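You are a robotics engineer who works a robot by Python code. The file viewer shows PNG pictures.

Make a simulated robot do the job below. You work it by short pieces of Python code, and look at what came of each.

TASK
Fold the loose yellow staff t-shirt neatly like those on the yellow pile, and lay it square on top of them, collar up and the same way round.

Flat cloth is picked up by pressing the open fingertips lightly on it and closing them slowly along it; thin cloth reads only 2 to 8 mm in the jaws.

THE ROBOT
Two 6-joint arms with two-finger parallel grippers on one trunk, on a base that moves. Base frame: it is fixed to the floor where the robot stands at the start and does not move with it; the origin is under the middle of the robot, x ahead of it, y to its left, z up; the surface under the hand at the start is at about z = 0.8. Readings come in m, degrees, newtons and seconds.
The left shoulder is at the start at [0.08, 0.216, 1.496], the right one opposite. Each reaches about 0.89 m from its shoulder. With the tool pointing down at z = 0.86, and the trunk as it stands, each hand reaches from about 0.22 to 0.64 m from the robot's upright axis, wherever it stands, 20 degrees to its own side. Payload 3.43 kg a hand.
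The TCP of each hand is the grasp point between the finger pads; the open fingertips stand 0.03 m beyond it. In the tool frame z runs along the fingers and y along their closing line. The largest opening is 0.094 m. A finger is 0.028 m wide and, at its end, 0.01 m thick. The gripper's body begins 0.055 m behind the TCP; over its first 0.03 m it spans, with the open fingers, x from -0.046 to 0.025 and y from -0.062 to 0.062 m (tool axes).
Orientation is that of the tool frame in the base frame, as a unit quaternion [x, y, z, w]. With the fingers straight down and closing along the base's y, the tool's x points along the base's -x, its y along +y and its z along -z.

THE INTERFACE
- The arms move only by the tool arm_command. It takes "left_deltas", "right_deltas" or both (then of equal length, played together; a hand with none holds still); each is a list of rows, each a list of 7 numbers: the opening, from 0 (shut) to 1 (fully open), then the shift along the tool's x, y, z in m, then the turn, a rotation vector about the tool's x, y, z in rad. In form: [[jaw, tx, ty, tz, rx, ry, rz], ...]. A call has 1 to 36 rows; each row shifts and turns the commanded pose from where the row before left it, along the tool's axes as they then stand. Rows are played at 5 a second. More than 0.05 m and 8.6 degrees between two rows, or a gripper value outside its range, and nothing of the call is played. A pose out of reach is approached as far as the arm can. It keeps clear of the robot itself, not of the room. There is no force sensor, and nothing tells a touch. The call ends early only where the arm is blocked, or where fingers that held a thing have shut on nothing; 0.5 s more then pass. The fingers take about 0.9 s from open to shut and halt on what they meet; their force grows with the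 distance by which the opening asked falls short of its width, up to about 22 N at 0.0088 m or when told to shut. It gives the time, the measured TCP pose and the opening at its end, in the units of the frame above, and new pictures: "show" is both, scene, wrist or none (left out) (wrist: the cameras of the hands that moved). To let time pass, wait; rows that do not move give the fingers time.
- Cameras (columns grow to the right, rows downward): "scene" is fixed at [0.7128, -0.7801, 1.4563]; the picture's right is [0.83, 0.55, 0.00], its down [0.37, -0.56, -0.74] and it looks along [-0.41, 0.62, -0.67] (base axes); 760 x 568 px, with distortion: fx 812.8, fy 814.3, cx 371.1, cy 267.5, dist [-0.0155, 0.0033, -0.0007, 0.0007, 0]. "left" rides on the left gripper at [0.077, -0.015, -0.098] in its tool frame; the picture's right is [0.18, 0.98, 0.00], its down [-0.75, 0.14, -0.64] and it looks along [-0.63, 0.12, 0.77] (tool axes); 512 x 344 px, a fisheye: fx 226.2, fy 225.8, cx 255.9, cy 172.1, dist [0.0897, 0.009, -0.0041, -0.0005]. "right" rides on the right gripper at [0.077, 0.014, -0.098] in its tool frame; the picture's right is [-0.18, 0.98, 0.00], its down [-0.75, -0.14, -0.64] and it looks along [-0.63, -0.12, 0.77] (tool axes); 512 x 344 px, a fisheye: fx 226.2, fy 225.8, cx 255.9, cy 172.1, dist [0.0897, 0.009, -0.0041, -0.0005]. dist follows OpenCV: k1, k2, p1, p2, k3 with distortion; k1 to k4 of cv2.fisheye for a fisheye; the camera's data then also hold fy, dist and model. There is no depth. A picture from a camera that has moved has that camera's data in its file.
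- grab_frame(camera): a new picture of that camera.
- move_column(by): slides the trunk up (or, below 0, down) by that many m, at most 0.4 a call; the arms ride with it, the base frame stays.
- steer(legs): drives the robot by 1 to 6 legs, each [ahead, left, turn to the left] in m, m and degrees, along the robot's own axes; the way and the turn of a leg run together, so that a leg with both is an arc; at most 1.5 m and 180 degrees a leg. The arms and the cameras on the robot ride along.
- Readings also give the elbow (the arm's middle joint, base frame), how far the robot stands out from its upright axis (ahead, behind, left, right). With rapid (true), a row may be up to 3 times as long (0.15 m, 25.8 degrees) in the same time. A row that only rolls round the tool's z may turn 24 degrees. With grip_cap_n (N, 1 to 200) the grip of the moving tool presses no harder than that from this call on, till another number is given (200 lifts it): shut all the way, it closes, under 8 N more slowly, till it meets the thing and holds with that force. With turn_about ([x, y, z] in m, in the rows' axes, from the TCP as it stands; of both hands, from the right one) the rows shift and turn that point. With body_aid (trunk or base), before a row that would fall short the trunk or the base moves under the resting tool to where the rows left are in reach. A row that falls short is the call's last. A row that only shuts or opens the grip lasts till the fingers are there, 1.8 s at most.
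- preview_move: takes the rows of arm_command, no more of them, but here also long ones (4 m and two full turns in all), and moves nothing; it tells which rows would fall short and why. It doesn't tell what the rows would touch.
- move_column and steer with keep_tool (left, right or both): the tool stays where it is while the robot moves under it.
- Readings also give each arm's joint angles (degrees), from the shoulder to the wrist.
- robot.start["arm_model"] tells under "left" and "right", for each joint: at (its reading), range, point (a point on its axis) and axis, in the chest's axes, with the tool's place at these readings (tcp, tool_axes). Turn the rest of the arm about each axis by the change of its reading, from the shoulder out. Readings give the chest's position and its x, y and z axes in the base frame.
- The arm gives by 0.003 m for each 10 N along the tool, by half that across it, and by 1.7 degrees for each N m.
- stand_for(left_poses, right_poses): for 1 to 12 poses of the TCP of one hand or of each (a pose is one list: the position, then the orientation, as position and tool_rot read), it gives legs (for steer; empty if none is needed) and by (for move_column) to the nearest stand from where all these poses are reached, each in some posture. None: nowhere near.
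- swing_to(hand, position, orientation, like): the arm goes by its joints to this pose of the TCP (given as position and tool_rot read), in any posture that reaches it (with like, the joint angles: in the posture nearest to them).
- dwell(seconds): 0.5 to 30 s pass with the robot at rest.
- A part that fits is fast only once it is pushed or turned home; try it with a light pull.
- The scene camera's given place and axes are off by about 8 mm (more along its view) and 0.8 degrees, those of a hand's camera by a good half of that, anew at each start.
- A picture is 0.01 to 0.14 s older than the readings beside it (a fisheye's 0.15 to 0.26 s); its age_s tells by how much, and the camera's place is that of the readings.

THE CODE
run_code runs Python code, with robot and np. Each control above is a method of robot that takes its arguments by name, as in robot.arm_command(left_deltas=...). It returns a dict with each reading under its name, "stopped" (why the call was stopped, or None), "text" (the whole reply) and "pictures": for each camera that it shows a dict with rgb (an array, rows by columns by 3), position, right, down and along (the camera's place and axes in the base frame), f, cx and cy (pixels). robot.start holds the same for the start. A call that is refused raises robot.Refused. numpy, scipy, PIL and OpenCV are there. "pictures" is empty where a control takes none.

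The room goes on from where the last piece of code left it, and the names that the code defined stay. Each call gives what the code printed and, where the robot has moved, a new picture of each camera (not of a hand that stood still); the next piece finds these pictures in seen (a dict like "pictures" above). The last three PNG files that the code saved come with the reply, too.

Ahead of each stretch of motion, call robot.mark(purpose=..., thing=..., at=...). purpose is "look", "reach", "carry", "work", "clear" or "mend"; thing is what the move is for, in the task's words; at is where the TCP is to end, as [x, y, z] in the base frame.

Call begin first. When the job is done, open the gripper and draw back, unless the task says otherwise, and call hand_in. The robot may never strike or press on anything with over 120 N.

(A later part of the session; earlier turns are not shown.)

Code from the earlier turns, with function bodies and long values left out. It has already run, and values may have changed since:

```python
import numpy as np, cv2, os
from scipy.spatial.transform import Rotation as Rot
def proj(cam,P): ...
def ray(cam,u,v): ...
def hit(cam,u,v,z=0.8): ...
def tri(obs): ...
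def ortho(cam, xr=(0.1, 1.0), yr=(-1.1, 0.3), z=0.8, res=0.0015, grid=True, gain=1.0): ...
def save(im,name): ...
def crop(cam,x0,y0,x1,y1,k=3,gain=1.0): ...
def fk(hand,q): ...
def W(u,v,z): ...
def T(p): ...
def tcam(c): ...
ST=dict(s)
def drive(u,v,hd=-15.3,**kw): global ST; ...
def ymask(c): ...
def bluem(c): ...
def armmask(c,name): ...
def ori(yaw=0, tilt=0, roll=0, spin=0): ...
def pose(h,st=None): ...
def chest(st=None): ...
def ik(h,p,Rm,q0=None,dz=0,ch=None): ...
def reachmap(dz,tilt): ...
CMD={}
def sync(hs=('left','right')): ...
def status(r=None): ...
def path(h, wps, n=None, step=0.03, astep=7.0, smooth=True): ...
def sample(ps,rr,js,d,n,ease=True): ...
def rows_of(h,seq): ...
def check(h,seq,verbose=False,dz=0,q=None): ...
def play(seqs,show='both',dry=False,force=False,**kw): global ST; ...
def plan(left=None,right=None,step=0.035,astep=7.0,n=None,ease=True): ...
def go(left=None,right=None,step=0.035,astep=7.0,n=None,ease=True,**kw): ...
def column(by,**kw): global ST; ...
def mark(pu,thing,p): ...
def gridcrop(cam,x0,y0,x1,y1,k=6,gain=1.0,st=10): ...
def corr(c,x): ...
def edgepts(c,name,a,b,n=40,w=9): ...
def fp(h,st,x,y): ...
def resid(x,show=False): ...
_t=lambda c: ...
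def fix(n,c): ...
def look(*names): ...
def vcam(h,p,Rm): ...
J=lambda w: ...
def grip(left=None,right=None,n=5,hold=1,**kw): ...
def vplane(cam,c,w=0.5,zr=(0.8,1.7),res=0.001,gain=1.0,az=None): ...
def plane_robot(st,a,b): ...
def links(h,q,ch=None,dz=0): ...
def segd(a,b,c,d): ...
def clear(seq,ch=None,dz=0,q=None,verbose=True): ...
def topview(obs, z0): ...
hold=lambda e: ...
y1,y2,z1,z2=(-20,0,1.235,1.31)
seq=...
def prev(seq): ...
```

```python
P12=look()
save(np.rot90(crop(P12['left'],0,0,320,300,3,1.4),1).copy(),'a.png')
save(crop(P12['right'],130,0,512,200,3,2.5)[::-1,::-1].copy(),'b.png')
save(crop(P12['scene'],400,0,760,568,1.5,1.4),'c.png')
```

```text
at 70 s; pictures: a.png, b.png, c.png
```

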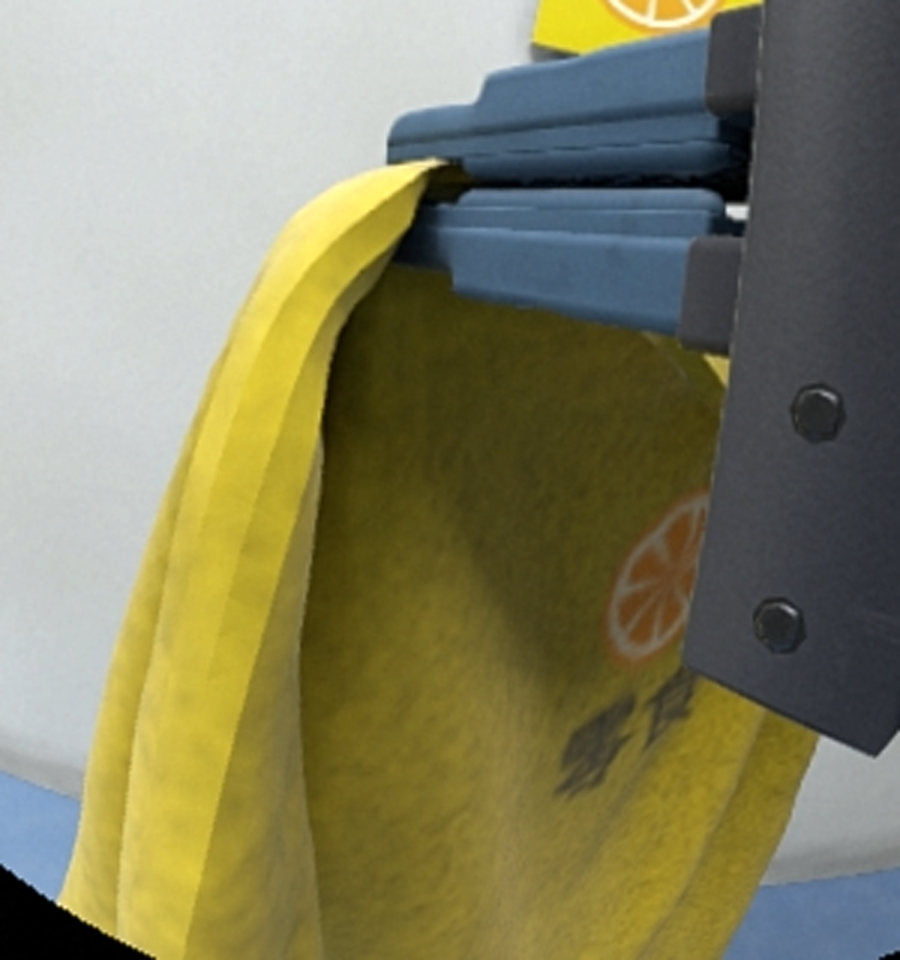

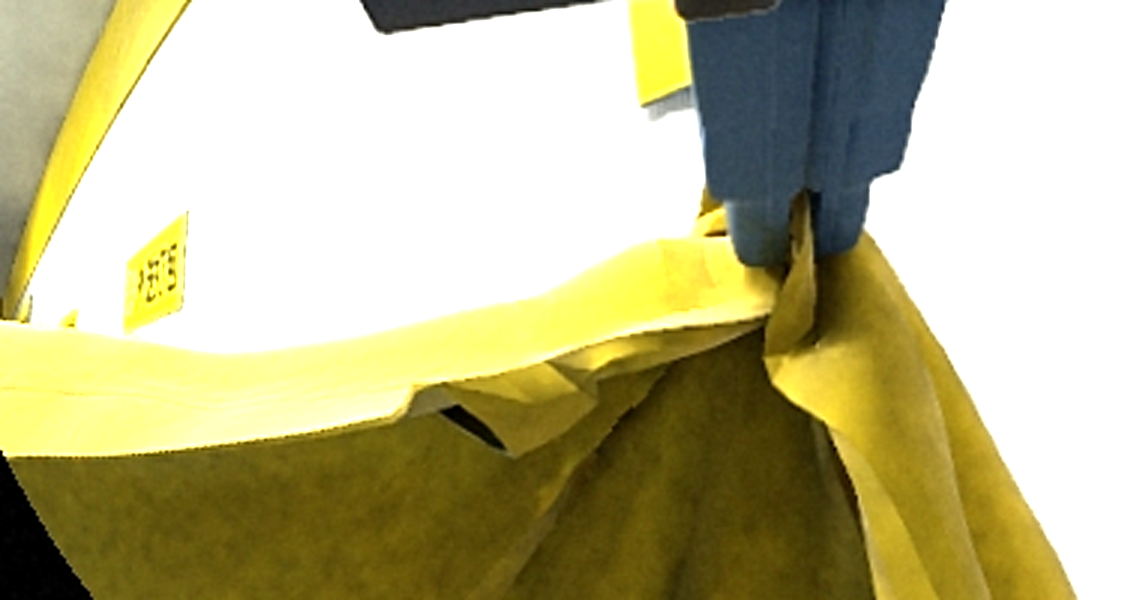

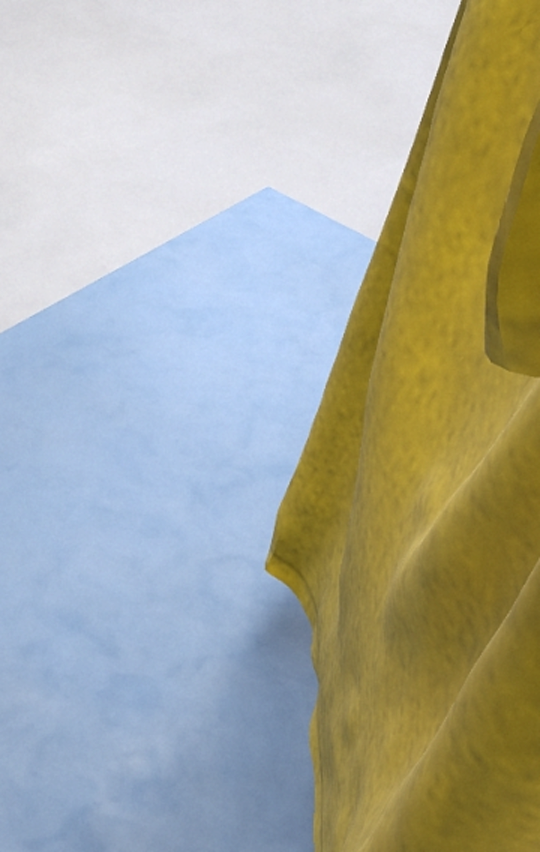

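```python
mark('carry','loose yellow t-shirt',(0.333,0.27,1.47))
r=drive(0.04,-0.29,hd=-15.3+55);sync();status();print(r['text'][-420:])
```

```text
[-0.0349 -0.1477] 55.0 None [-0.0409, -0.2965, 39.5]
left [0.3353 0.2633 1.4688] err [0. 0. 0.] z-axis [ 0.    1.   -0.09] open 0.0065 [-33.3, 52.2, 0.0, 107.4, -67.9, -87.5, -71.1]
right [0.6584 0.2614 1.4745] err [0. 0. 0.] z-axis [ 0.01  0.95 -0.31] open 0.0042 [7.7, 70.7, 0.0, 71.6, 41.0, -79.5, -24.9]
t 72.7 chest [ 0.04  -0.296  1.396]
ht_tool_rot: [-0.488, 0.646, 0.355, 0.467]
right_opening: 0.0042
right_joint angles: [7.7, 70.7, 0.0, 71.6, 41.0, -79.5, -24.9]
right_elbow: [0.46, -0.227, 1.311]
trunk travel left (down, up): [-0.727, 0.113]
robot x, y, heading: [-0.0409, -0.2965, 39.5]
stands out: [0.85, 0.39, 0.37, 0.37]
chest position: [-0.0394, -0.296, 1.3958]
chest axes: [[0.7737, 0.6335, -0.0011], [-0.6335, 0.7737, 0.0], [0.0009, 0.0006, 1.0]]
at 73 s; pictures: scene, right, left
```

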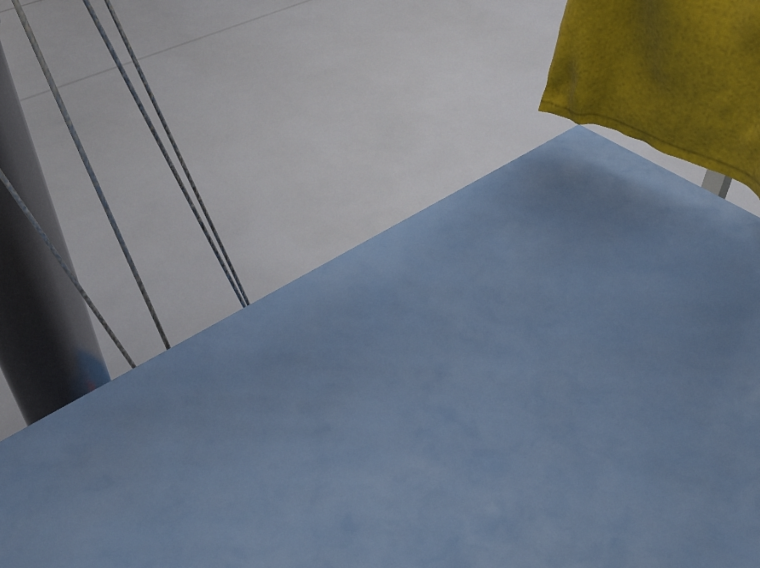

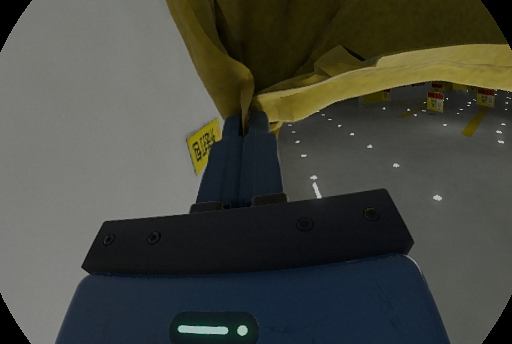

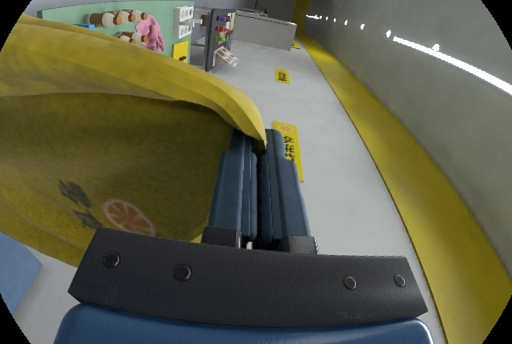

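```python
status()
P13=look()
Sx=P13['scene']
for uv in((539,109),(600,128),(680,157),(755,192)):
    d=ray(Sx,*uv);print(uv,[(Sx['position']+d*(v-Sx['position'][1])/d[1]).round(3).tolist() for v in(0.27,0.31)])
save(crop(Sx,480,0,760,260,3,1.4),'a.png')
```

```text
left [0.3353 0.2633 1.4688] err [0. 0. 0.] z-axis [ 0.    1.   -0.09] open 0.0065 [-33.3, 52.2, 0.0, 107.4, -67.9, -87.5, -71.1]
right [0.6584 0.2614 1.4745] err [0. 0. 0.] z-axis [ 0.01  0.95 -0.31] open 0.0042 [7.7, 70.7, 0.0, 71.6, 41.0, -79.5, -24.9]
t 72.7 chest [ 0.04  -0.296  1.396]
(539, 109) [[0.286, 0.27, 0.857], [0.257, 0.31, 0.828]]
(600, 128) [[0.389, 0.27, 0.875], [0.365, 0.31, 0.847]]
(680, 157) [[0.507, 0.27, 0.89], [0.489, 0.31, 0.863]]
(755, 192) [[0.607, 0.27, 0.894], [0.594, 0.31, 0.867]]
at 76 s; pictures: a.png
```

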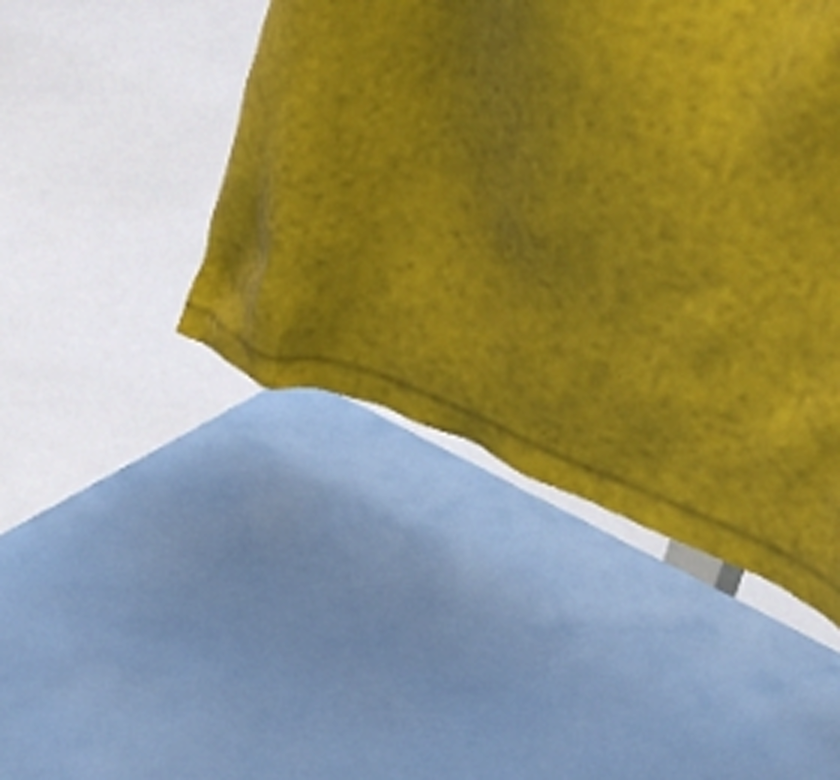

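```python
UL,UR=0.408,0.742
def chest_at(u,v,hd,z=1.396): return np.array([u,v,z]),Rot.from_euler('z',hd,degrees=True).as_matrix()
seqA=plan(left=[((UL,0.265,1.425),ori(90,80,0,-90),0),((UL,0.15,1.31),ori(90,68,0,-90),0),((UL,0.02,1.19),ori(88,58,0,-90),0)],
          right=[((UR,0.265,1.43),ori(90,72),0),((UR,0.15,1.315),ori(90,64),0),((UR,0.02,1.195),ori(88,58),0)],step=0.03)
qA=clear(seqA)
keep={h:list(CMD[h]) for h in CMD}
for h in CMD: CMD[h]=list(seqA[h][-1])
for vb,hd,vend in((-0.60,55,-0.33),(-0.62,55,-0.31),(-0.60,50,-0.32),(-0.60,60,-0.32)):
    ch=chest_at(0.04,vb,hd)
    seqC=plan(left=[((UL,(0.02+vend)/2,1.0),ori(85,48,0,-90),0),((UL,vend,0.835),ori(80,35,0,-90),0)],
              right=[((UR,(0.02+vend)/2,1.005),ori(85,45),0),((UR,vend,0.84),ori(85,22),0)],step=0.03)
    print(vb,hd,vend,[round(ik(h,CMD[h][0],CMD[h][1],qA[h],ch=ch)[1],1) for h in CMD]);clear(seqC,ch=ch,q=qA)
CMD.update(keep)
```

```text
arm gap (np.float64(0.047), 15, 2, 0) lowest 1.074 to column 0.196 ik err 0.0 {'left': array([ -60.,   34.,    0.,   98.,  -67., -113.,  -36.]), 'right': array([ 32.,  37.,   0.,  93.,  50., -94., -44.])}
-0.6 55 -0.33 [0.0, 11.6]
arm gap (np.float64(0.143), 0, 2, 1) lowest 0.871 to column 0.181 ik err 35.5 {'left': array([-59.,  22.,   0.,  62., -35., -82.,  -1.]), 'right': array([ 27.,  56.,   0.,   2.,  25., -53., -73.])}
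-0.62 55 -0.31 [0.0, 23.7]
arm gap (np.float64(0.143), 2, 2, 1) lowest 0.876 to column 0.194 ik err 22.0 {'left': array([-54.,  21.,   0.,  63., -35., -79.,  -5.]), 'right': array([ 24.,  56.,   0.,   2.,  24., -49., -68.])}
-0.6 50 -0.32 [0.0, 26.4]
arm gap (np.float64(0.14), 3, 2, 1) lowest 0.876 to column 0.192 ik err 22.0 {'left': array([-54.,  18.,   0.,  67., -35., -83.,  -2.]), 'right': array([ 20.,  56.,   0.,   2.,  25., -50., -70.])}
-0.6 60 -0.32 [0.0, 0.0]
arm gap (np.float64(0.05), 16, 2, 0) lowest 0.88 to column 0.176 ik err 0.0 {'left': array([-61.,  25.,   0.,  58., -35., -79.,  -3.]), 'right': array([ 33.,  31.,   0.,  53.,  19., -72., -62.])}
at 76 s; pictures: none, as the robot has not moved
```

```python
if prev(seqA):
    mark('work','loose yellow t-shirt',(UL,0.02,1.19))
    r=play(seqA)
```

```text
left hand would fall short: row 15, 16 (row 15: the arm would meet the robot's body; short by 0.028 m and 2.0 degrees; no clear posture reaches the last pose from here; it does with the base -0.071 m ahead and -0.071 to the left; it does with the tool turned by [-24.0, -4.0, -18.0] degrees about the base axes; with body_aid the robot looks for a place from which the rows are in reach)
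at 76 s; pictures: scene
```

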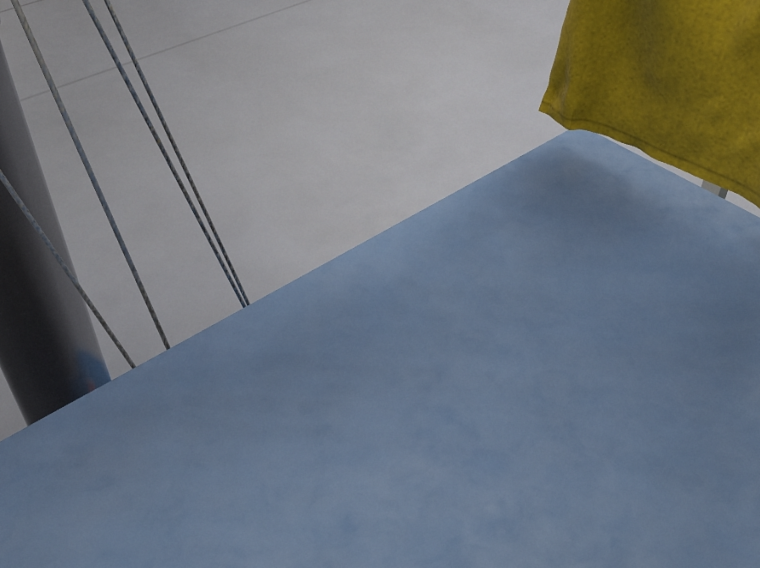

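```python
seqA=plan(left=[((UL,0.265,1.425),ori(82,80,0,-90),0),((UL,0.155,1.315),ori(75,68,0,-90),0),((UL,0.04,1.21),ori(70,60,0,-90),0)],
          right=[((UR,0.265,1.43),ori(90,72),0),((UR,0.155,1.32),ori(90,64),0),((UR,0.04,1.215),ori(88,58),0)],step=0.03)
clear(seqA)
if prev(seqA):
    mark('work','loose yellow t-shirt',(UL,0.04,1.21))
    r=play(seqA)
```

```text
arm gap (np.float64(0.072), 14, 2, 0) lowest 1.086 to column 0.195 ik err 0.0 {'left': array([ -57.,   28.,    0.,  112.,  -58., -102.,  -51.]), 'right': array([ 30.,  40.,   0.,  92.,  49., -93., -42.])}
left hand would fall short: row 15 (row 15: the arm would meet the robot's body; short by 0.004 m and 0.0 degrees; no clear posture reaches the last pose from here; it does with the base -0.1 m ahead and 0.0 to the left; it does with the tool turned by [-12.0, 9.0, 0.0] degrees about the base axes; with body_aid the robot looks for a place from which the rows are in reach)
at 76 s; pictures: scene
```

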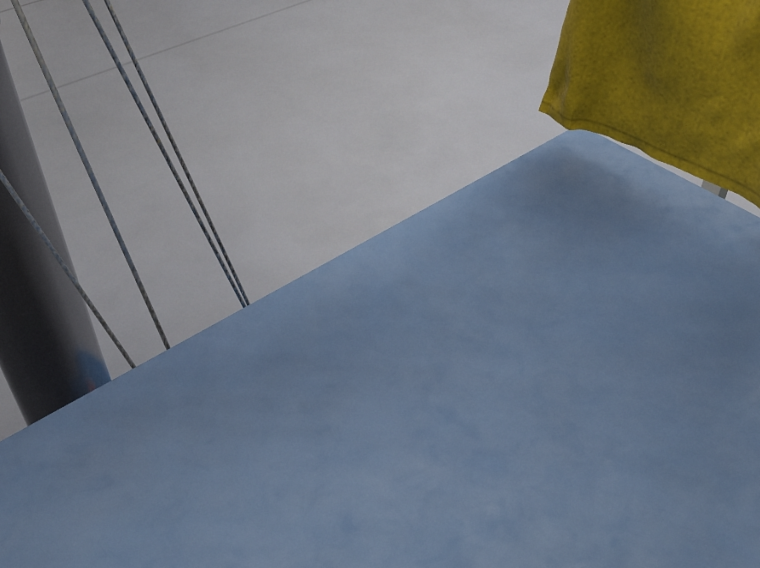

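```python
seqA=plan(left=[((UL,0.265,1.425),ori(82,80,0,-90),0),((UL,0.16,1.32),ori(74,68,0,-90),0),((UL,0.055,1.22),ori(68,58,0,-90),0)],
          right=[((UR,0.265,1.43),ori(88,74),0),((UR,0.16,1.325),ori(82,70),0),((UR,0.055,1.225),ori(75,68),0)],step=0.03)
qA=clear(seqA)
keep={h:list(CMD[h]) for h in CMD}
for h in CMD: CMD[h]=list(seqA[h][-1])
ch=chest_at(0.04,-0.595,57)
seqC=plan(left=[((UL,-0.135,1.02),ori(68,45,0,-90),0),((UL,-0.32,0.835),ori(68,22,0,-90),0)],
          right=[((UR,-0.135,1.025),ori(76,50),0),((UR,-0.32,0.84),ori(85,22),0)],step=0.03)
print([ik(h,CMD[h][0],CMD[h][1],qA[h],ch=ch) for h in CMD]);clear(seqC,ch=ch,q=qA)
CMD.update(keep)
if prev(seqA):
    mark('work','loose yellow t-shirt',(UL,0.055,1.22))
    r=play(seqA)
```

```text
arm gap (np.float64(0.101), 13, 2, 0) lowest 1.058 to column 0.206 ik err 0.0 {'left': array([ -55.,   29.,    0.,  113.,  -54., -103.,  -55.]), 'right': array([ 27.,  33.,   0., 100.,  44., -78., -33.])}
[(array([-22.351 ,  41.8748,   0.    ,  88.489 , -28.3962, -78.6758,
       -64.7147]), 3.739467596685138e-13), (array([  6.6673,  69.1028,   0.    ,  27.5374,  39.4924, -37.4849,
       -42.9429]), 9.99756297701154e-13)]
arm gap (np.float64(0.08), 17, 2, 0) lowest 0.88 to column 0.192 ik err 0.0 {'left': array([-55.,  20.,   0.,  68., -20., -80., -22.]), 'right': array([ 29.,  32.,   0.,  51.,  19., -71., -62.])}
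every row is in reach
left rows 14 bad 0 max joint step 4.6 end [ -55.   29.    0.  113.  -54. -103.  -55.]
right rows 14 bad 0 max joint step 8.0 end [ 27.  33.   0. 100.  44. -78. -33.]
left [0.4076 0.0537 1.2202] err [-0.4 -1.3  0.2] z-axis [ 0.32  0.79 -0.53] open 0.0065 [-54.7, 29.5, 0.0, 113.2, -54.2, -103.3, -54.7]
right [0.7416 0.0539 1.2259] err [-0.4 -1.1  0.9] z-axis [ 0.24  0.9  -0.37] open 0.0042 [26.8, 33.2, 0.0, 99.7, 44.2, -78.1, -33.5]
t 80.2 chest [ 0.04  -0.297  1.396]
at 80 s; pictures: scene, right, left
```

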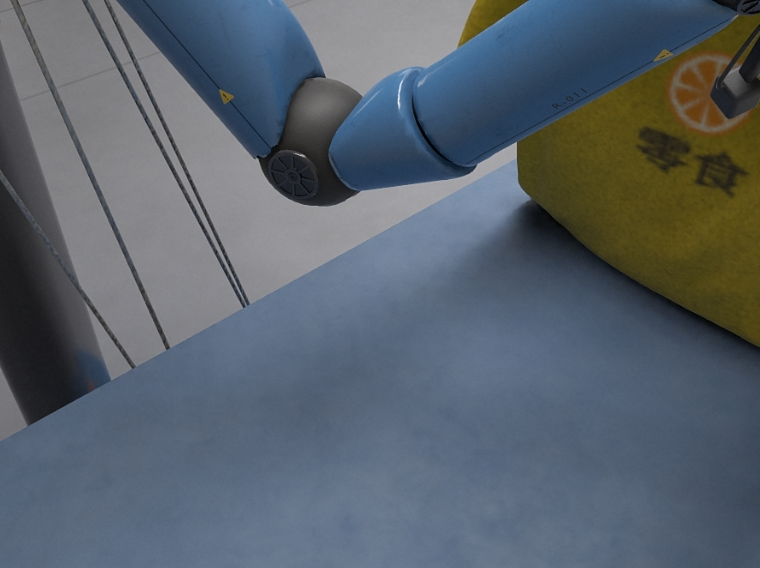

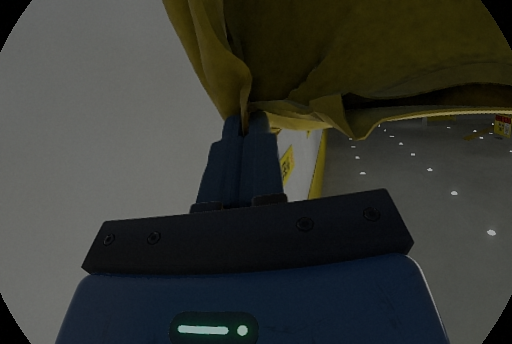

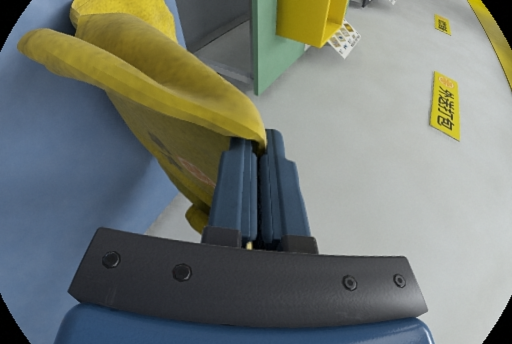

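```python
mark('work','loose yellow t-shirt',(UL,0.055,1.22))
r=drive(0.04,-0.595,hd=-15.3+57,keep_tool='both');sync();status()
```

```text
[-0.2462 -0.1686] 2.3000000000000043 None [-0.1212, -0.5841, 41.7]
left [0.4048 0.0565 1.2197] err [0. 0. 0.] z-axis [ 0.31  0.79 -0.53] open 0.0065 [-22.3, 41.8, 0.0, 88.9, -28.5, -79.1, -64.9]
right [0.7389 0.0577 1.2256] err [0. 0. 0.] z-axis [ 0.24  0.9  -0.37] open 0.0042 [6.5, 68.9, 0.0, 28.2, 39.5, -37.8, -42.9]
t 87.1 chest [ 0.039 -0.593  1.396]
at 87 s; pictures: scene, right, left
```

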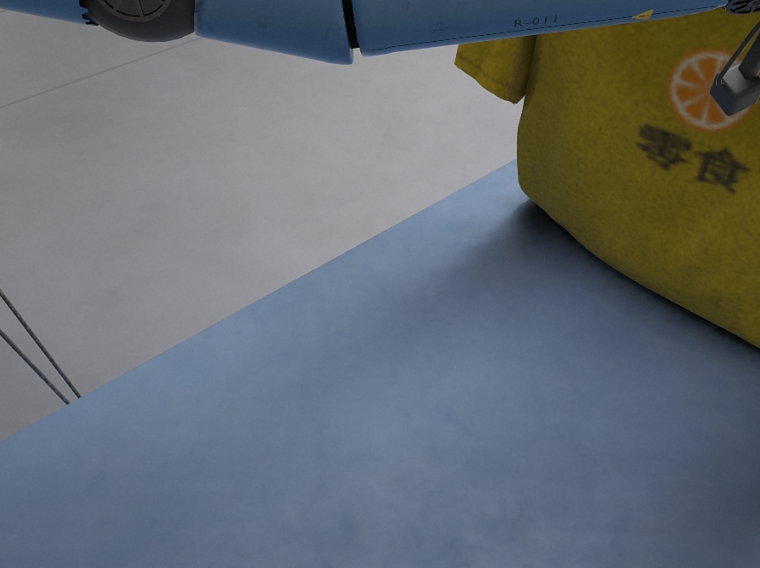

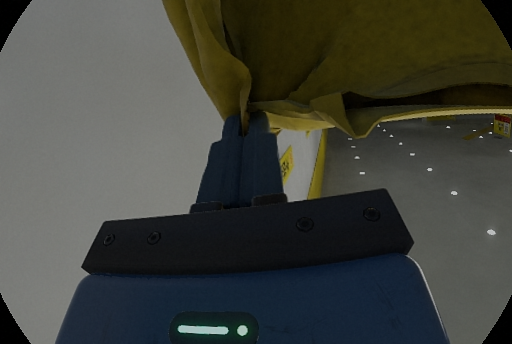

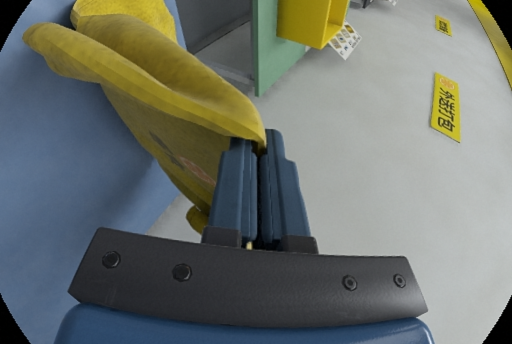

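```python
seqC=plan(left=[((0.405,-0.135,1.025),ori(68,46,0,-90),0),((0.404,-0.27,0.885),ori(68,30,0,-90),0),((0.404,-0.322,0.843),ori(68,22,0,-90),0)],
          right=[((0.742,-0.135,1.03),ori(76,50),0),((0.744,-0.27,0.89),ori(84,30),0),((0.744,-0.322,0.845),ori(86,20),0)],step=0.03)
clear(seqC)
if prev(seqC):
    mark('work','loose yellow t-shirt',(0.404,-0.322,0.843))
    r=play(seqC)
```

```text
arm gap (np.float64(0.077), 18, 2, 0) lowest 0.889 to column 0.19 ik err 0.0 {'left': array([-55.,  20.,   0.,  71., -20., -82., -23.]), 'right': array([ 29.,  33.,   0.,  50.,  18., -73., -62.])}
every row is in reach
left rows 19 bad 0 max joint step 3.4 end [-55.  20.   0.  71. -20. -82. -23.]
right rows 19 bad 0 max joint step 7.9 end [ 29.  33.   0.  50.  18. -73. -62.]
left [ 0.4033 -0.3216  0.8431] err [-0.7  0.4  0.1] z-axis [ 0.14  0.35 -0.93] open 0.0065 [-55.0, 19.5, 0.0, 71.1, -20.5, -81.9, -22.6]
right [ 0.7439 -0.323   0.8466] err [-0.1 -1.   1.6] z-axis [ 0.02  0.33 -0.94] open 0.0042 [29.0, 32.8, 0.0, 50.9, 17.3, -73.7, -61.3]
t 92.5 chest [ 0.039 -0.594  1.396]
at 93 s; pictures: scene, right, left
```

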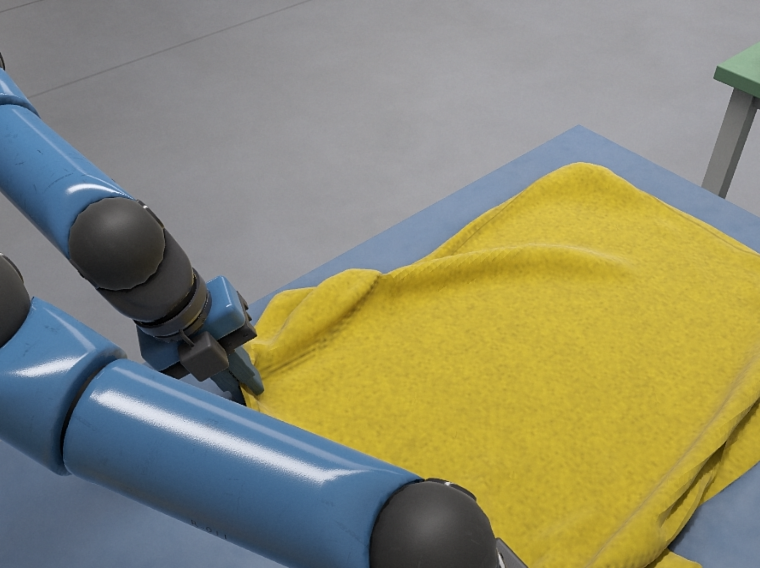

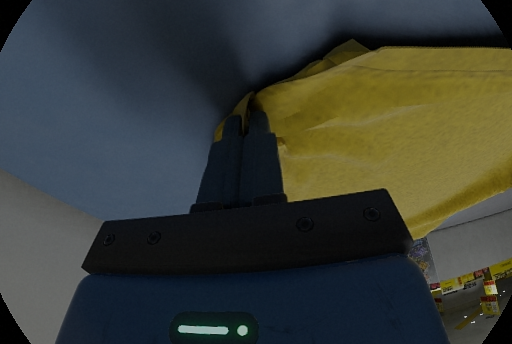

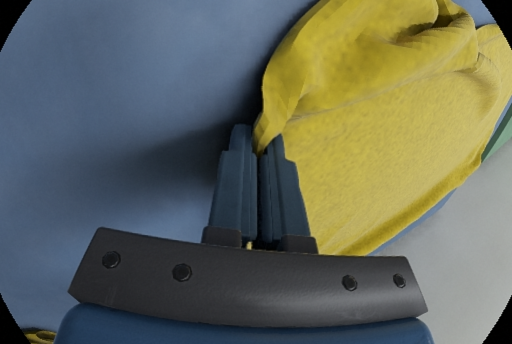

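```python
P14=look()
save(ortho(P14['scene'],(0.22,0.95),(-0.55,0.42),z=0.805,res=0.0008),'a.png')
save(ortho(P14['left'],(0.22,0.95),(-0.55,0.42),z=0.805,res=0.0008),'b.png')
```

```text
at 93 s; pictures: a.png, b.png
```

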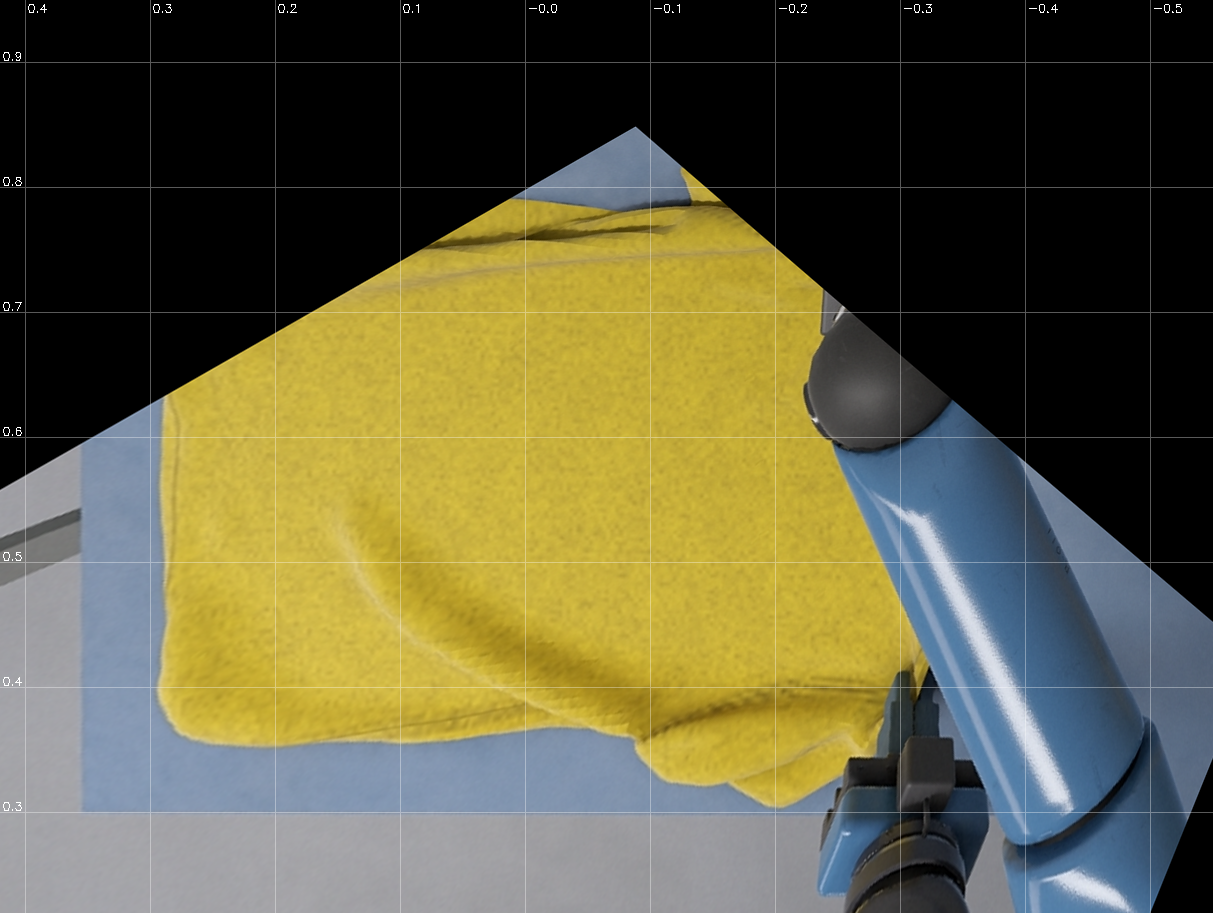

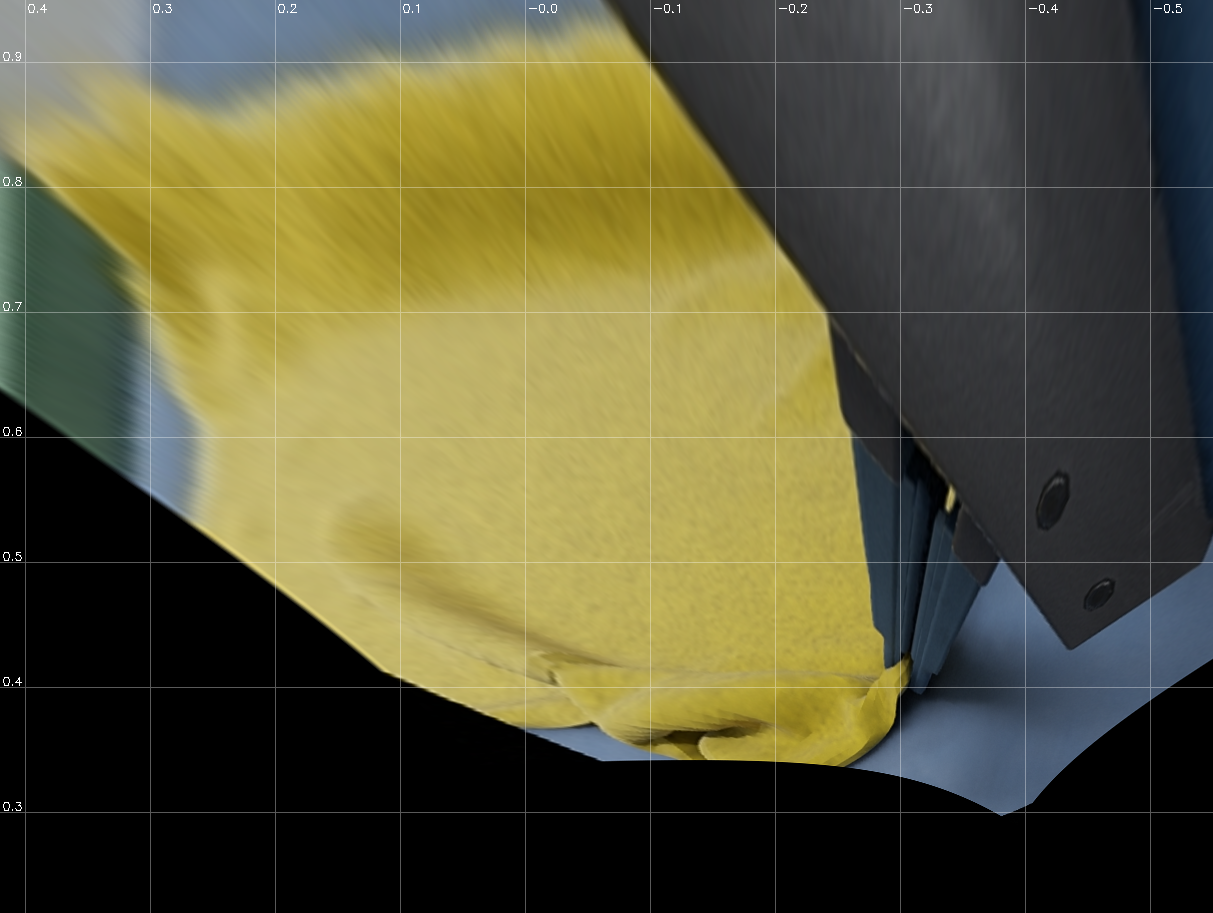

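```python
def base():
    x,y,h=ST['robot x, y, heading'];return T([x,y,0]),h+15.3
def rb(x,y,z):
    c,h=base();return c+Rot.from_euler('z',h,degrees=True).apply([x,y,z])
def release(seq,w=0.035,n=3):
    out={}
    for h,q in seq.items():
        p,Rm,j=CMD[h];out[h]=[(p,Rm,J(w)*min(1,(i+1)/(n-1))) for i in range(n)]+q
    return out
hd=base()[1];pl,pr=CMD['left'][0],CMD['right'][0]
seq=plan(left=[(pl+[-0.008,-0.006,0.045],ori(68,20,0,-90),J(0.035)),(rb(0.45,0.02,0.96),ori(hd+5,17,0,-90),J(0.05)),(rb(0.42,0.22,0.99),ori(hd,15,0,-90),J(0.055))],
         right=[(pr+[0,-0.018,0.045],ori(84,20),J(0.035)),(rb(0.53,-0.33,0.96),ori(hd+12,17,0,50),J(0.05)),(rb(0.42,-0.22,0.99),ori(hd,15,0,90),J(0.055))],step=0.035,astep=7)
for h in seq: seq[h]=[(a,b,max(c,J(0.035))) for a,b,c in seq[h]]
seq=release(seq);clear(seq)
if prev(seq):
    mark('clear','loose yellow t-shirt',rb(0.42,0.22,0.99))
    r=play(seq)
```

```text
arm gap (np.float64(0.069), 3, 2, 0) lowest 0.889 to column 0.19 ik err 0.0 {'left': array([   1.,   -5.,    0.,  131.,    0., -111.,  -91.]), 'right': array([   1.,   -5.,    0.,  131.,    0., -111.,  -91.])}
every row is in reach
left rows 17 bad 0 max joint step 6.6 end [   1.   -5.    0.  131.    0. -111.  -91.]
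right rows 17 bad 0 max joint step 8.4 end [   1.   -5.    0.  131.    0. -111.  -91.]
left [ 0.0809 -0.1227  0.9905] err [-0.5  0.6  0.5] z-axis [ 0.14  0.22 -0.96] open 0.0543 [1.2, -5.0, 0.0, 131.0, 0.3, -110.7, -90.7]
right [ 0.4505 -0.3635  0.9908] err [ 0.  -0.6  0.8] z-axis [ 0.14  0.22 -0.97] open 0.0528 [0.7, -4.9, 0.0, 131.1, 0.0, -111.1, -90.8]
t 102.0 chest [ 0.039 -0.594  1.396]
at 102 s; pictures: scene, right, left
```

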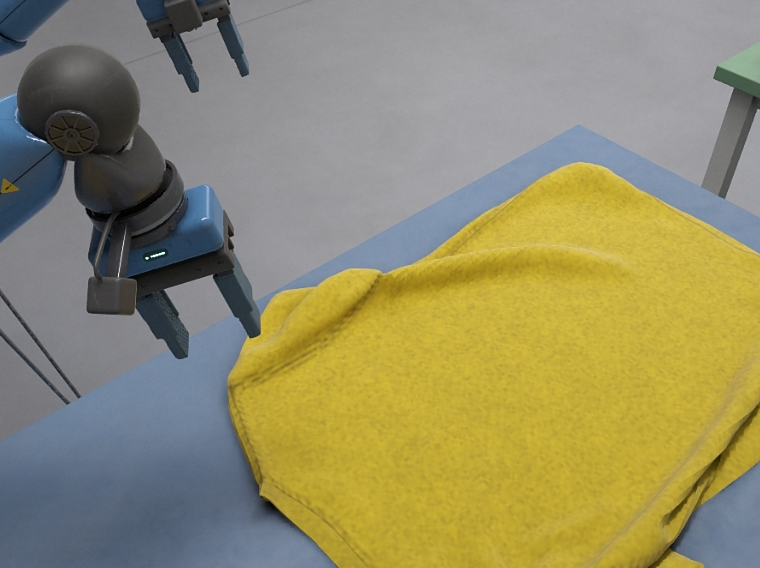

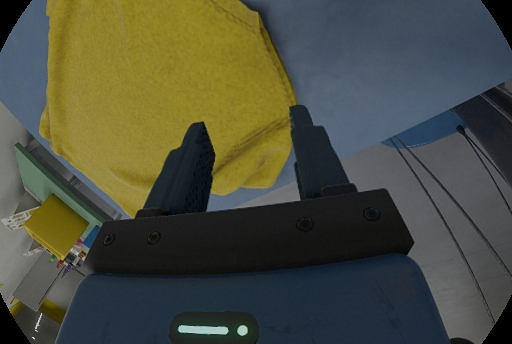

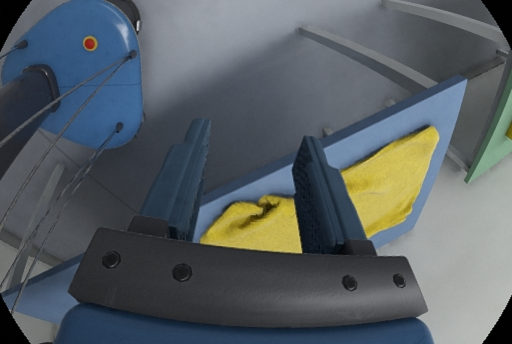

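```python
P15=look()
XR,YR=(0.22,0.98),(-0.48,0.40)
save(ortho(P15['scene'],XR,YR,z=0.805,res=0.0008),'a.png')
save(ortho(P15['right'],XR,YR,z=0.805,res=0.0008,gain=1.6),'b.png')
save(crop(P15['left'],180,100,460,260,4,1.1),'c.png')
print('leg foot',hit(P15['left'],302,28,0.0))
```

```text
leg foot [0.3352 0.31   0.    ]
at 102 s; pictures: a.png, b.png, c.png
```

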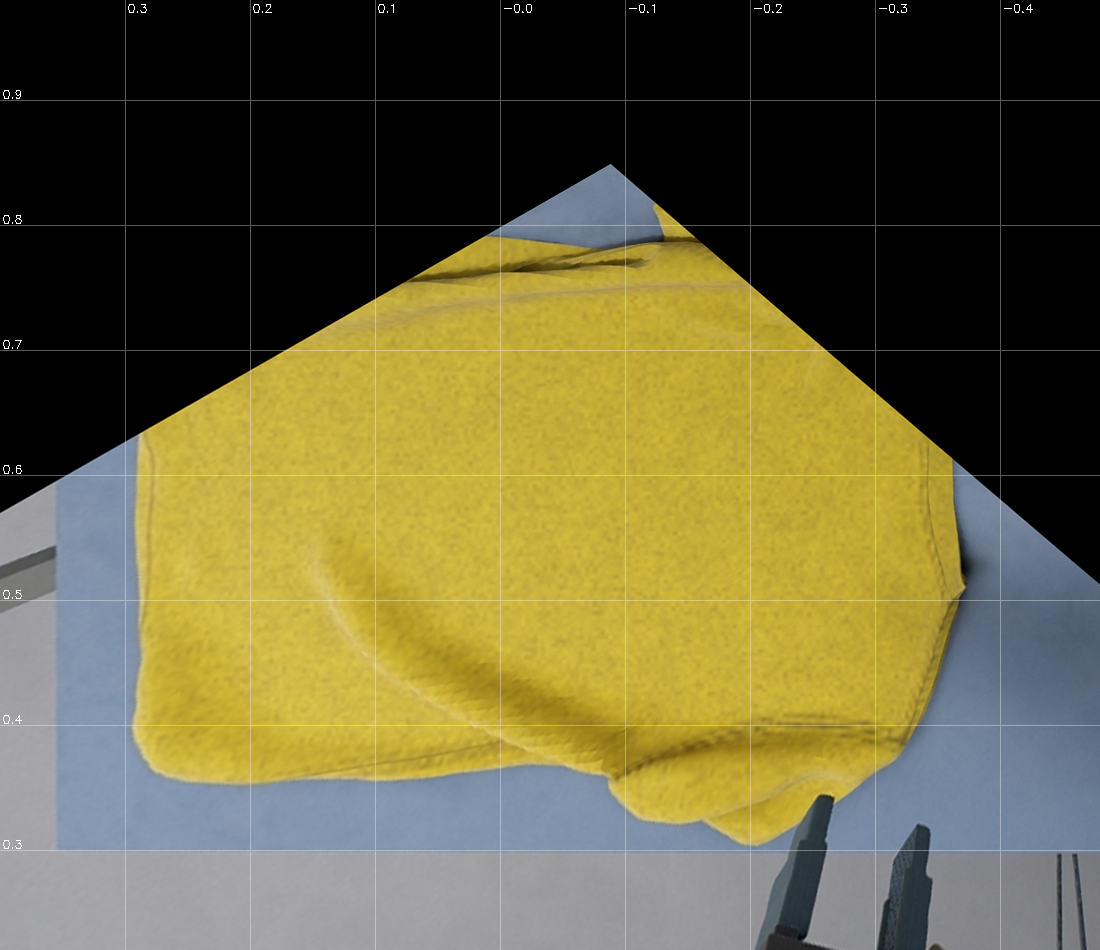

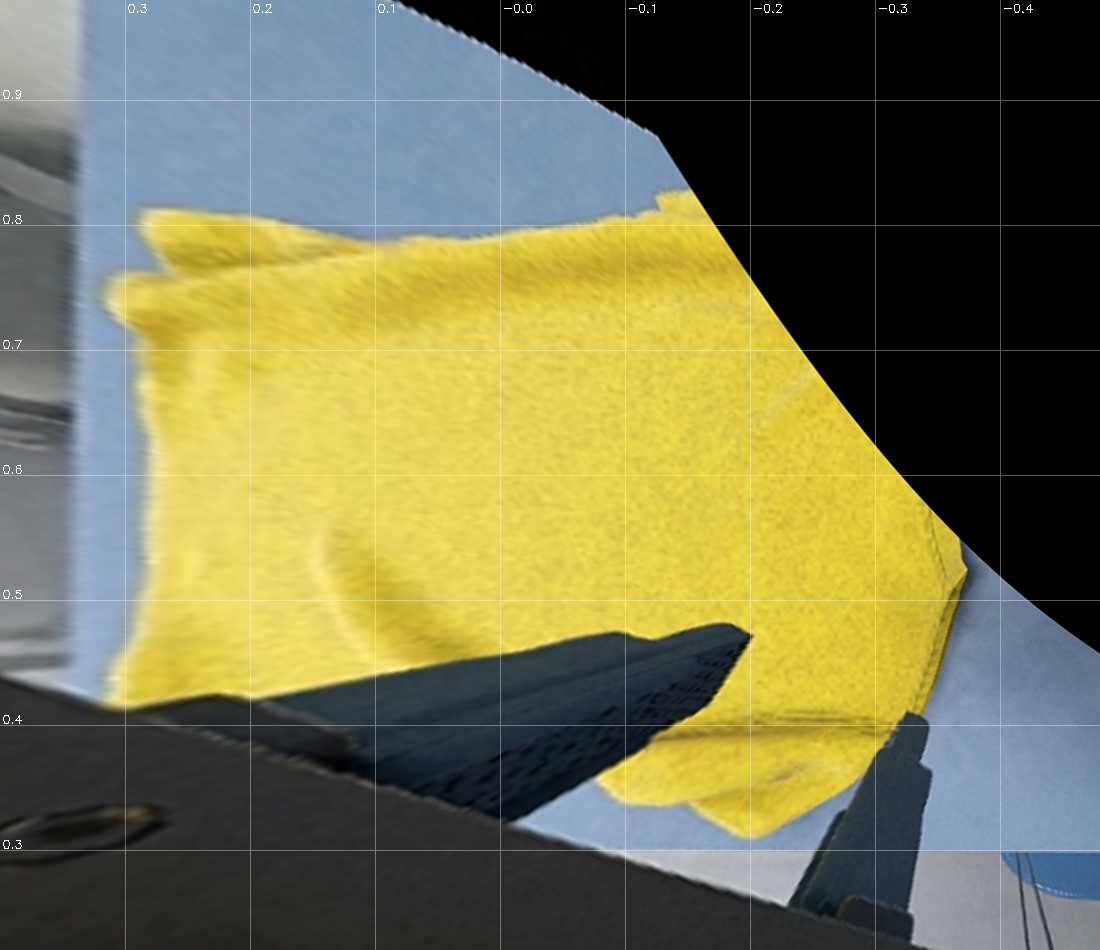

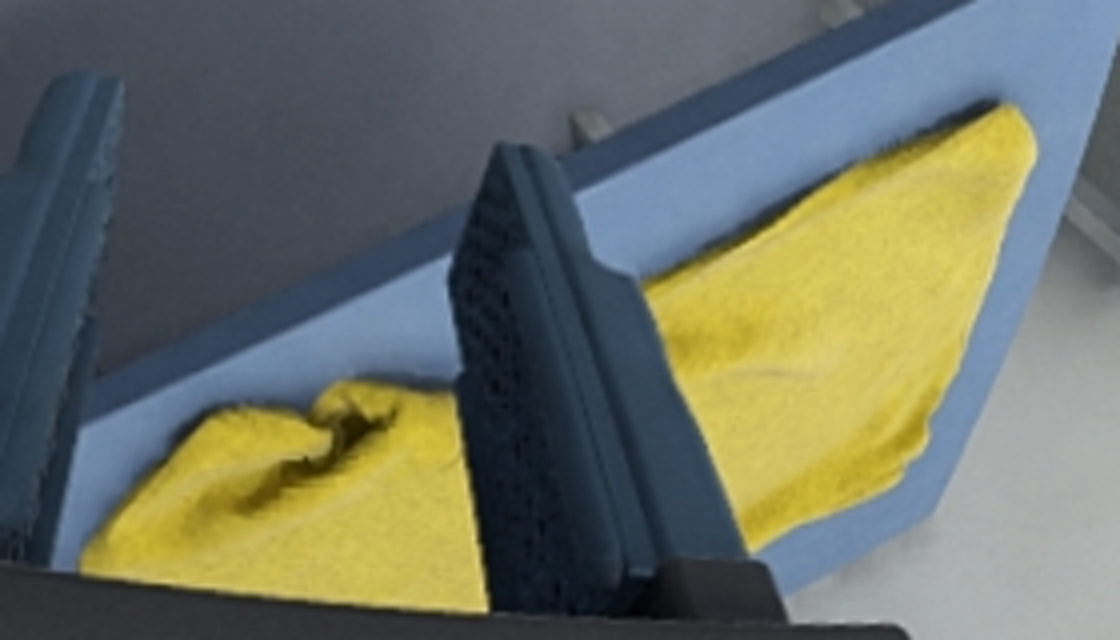

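```python
mark('reach','near sleeve and hem corner of the t-shirt',(0.37,0.26,0.99))
r=drive(-0.05,0.04,hd=-15.3);sync();status()
P16=look()
save(ortho(P16['left'],XR,YR,z=0.805,res=0.0008,gain=1.1),'a.png')
save(ortho(P16['right'],XR,YR,z=0.805,res=0.0008,gain=1.6),'b.png')
```

```text
[0.2361 0.6255] -57.0 None [-0.0348, 0.0561, -15.7]
left [0.3707 0.2586 0.99  ] err [0. 0. 0.] z-axis [ 0.26 -0.   -0.96] open 0.0543 [1.1, -5.0, 0.0, 130.9, 0.2, -110.7, -90.7]
right [ 0.3672 -0.1825  0.991 ] err [0. 0. 0.] z-axis [ 0.26 -0.01 -0.97] open 0.0528 [0.8, -4.9, 0.0, 131.1, 0.1, -111.0, -90.8]
t 106.2 chest [-0.049  0.04   1.396]
at 106 s; pictures: scene, right, left, a.png, b.png
```

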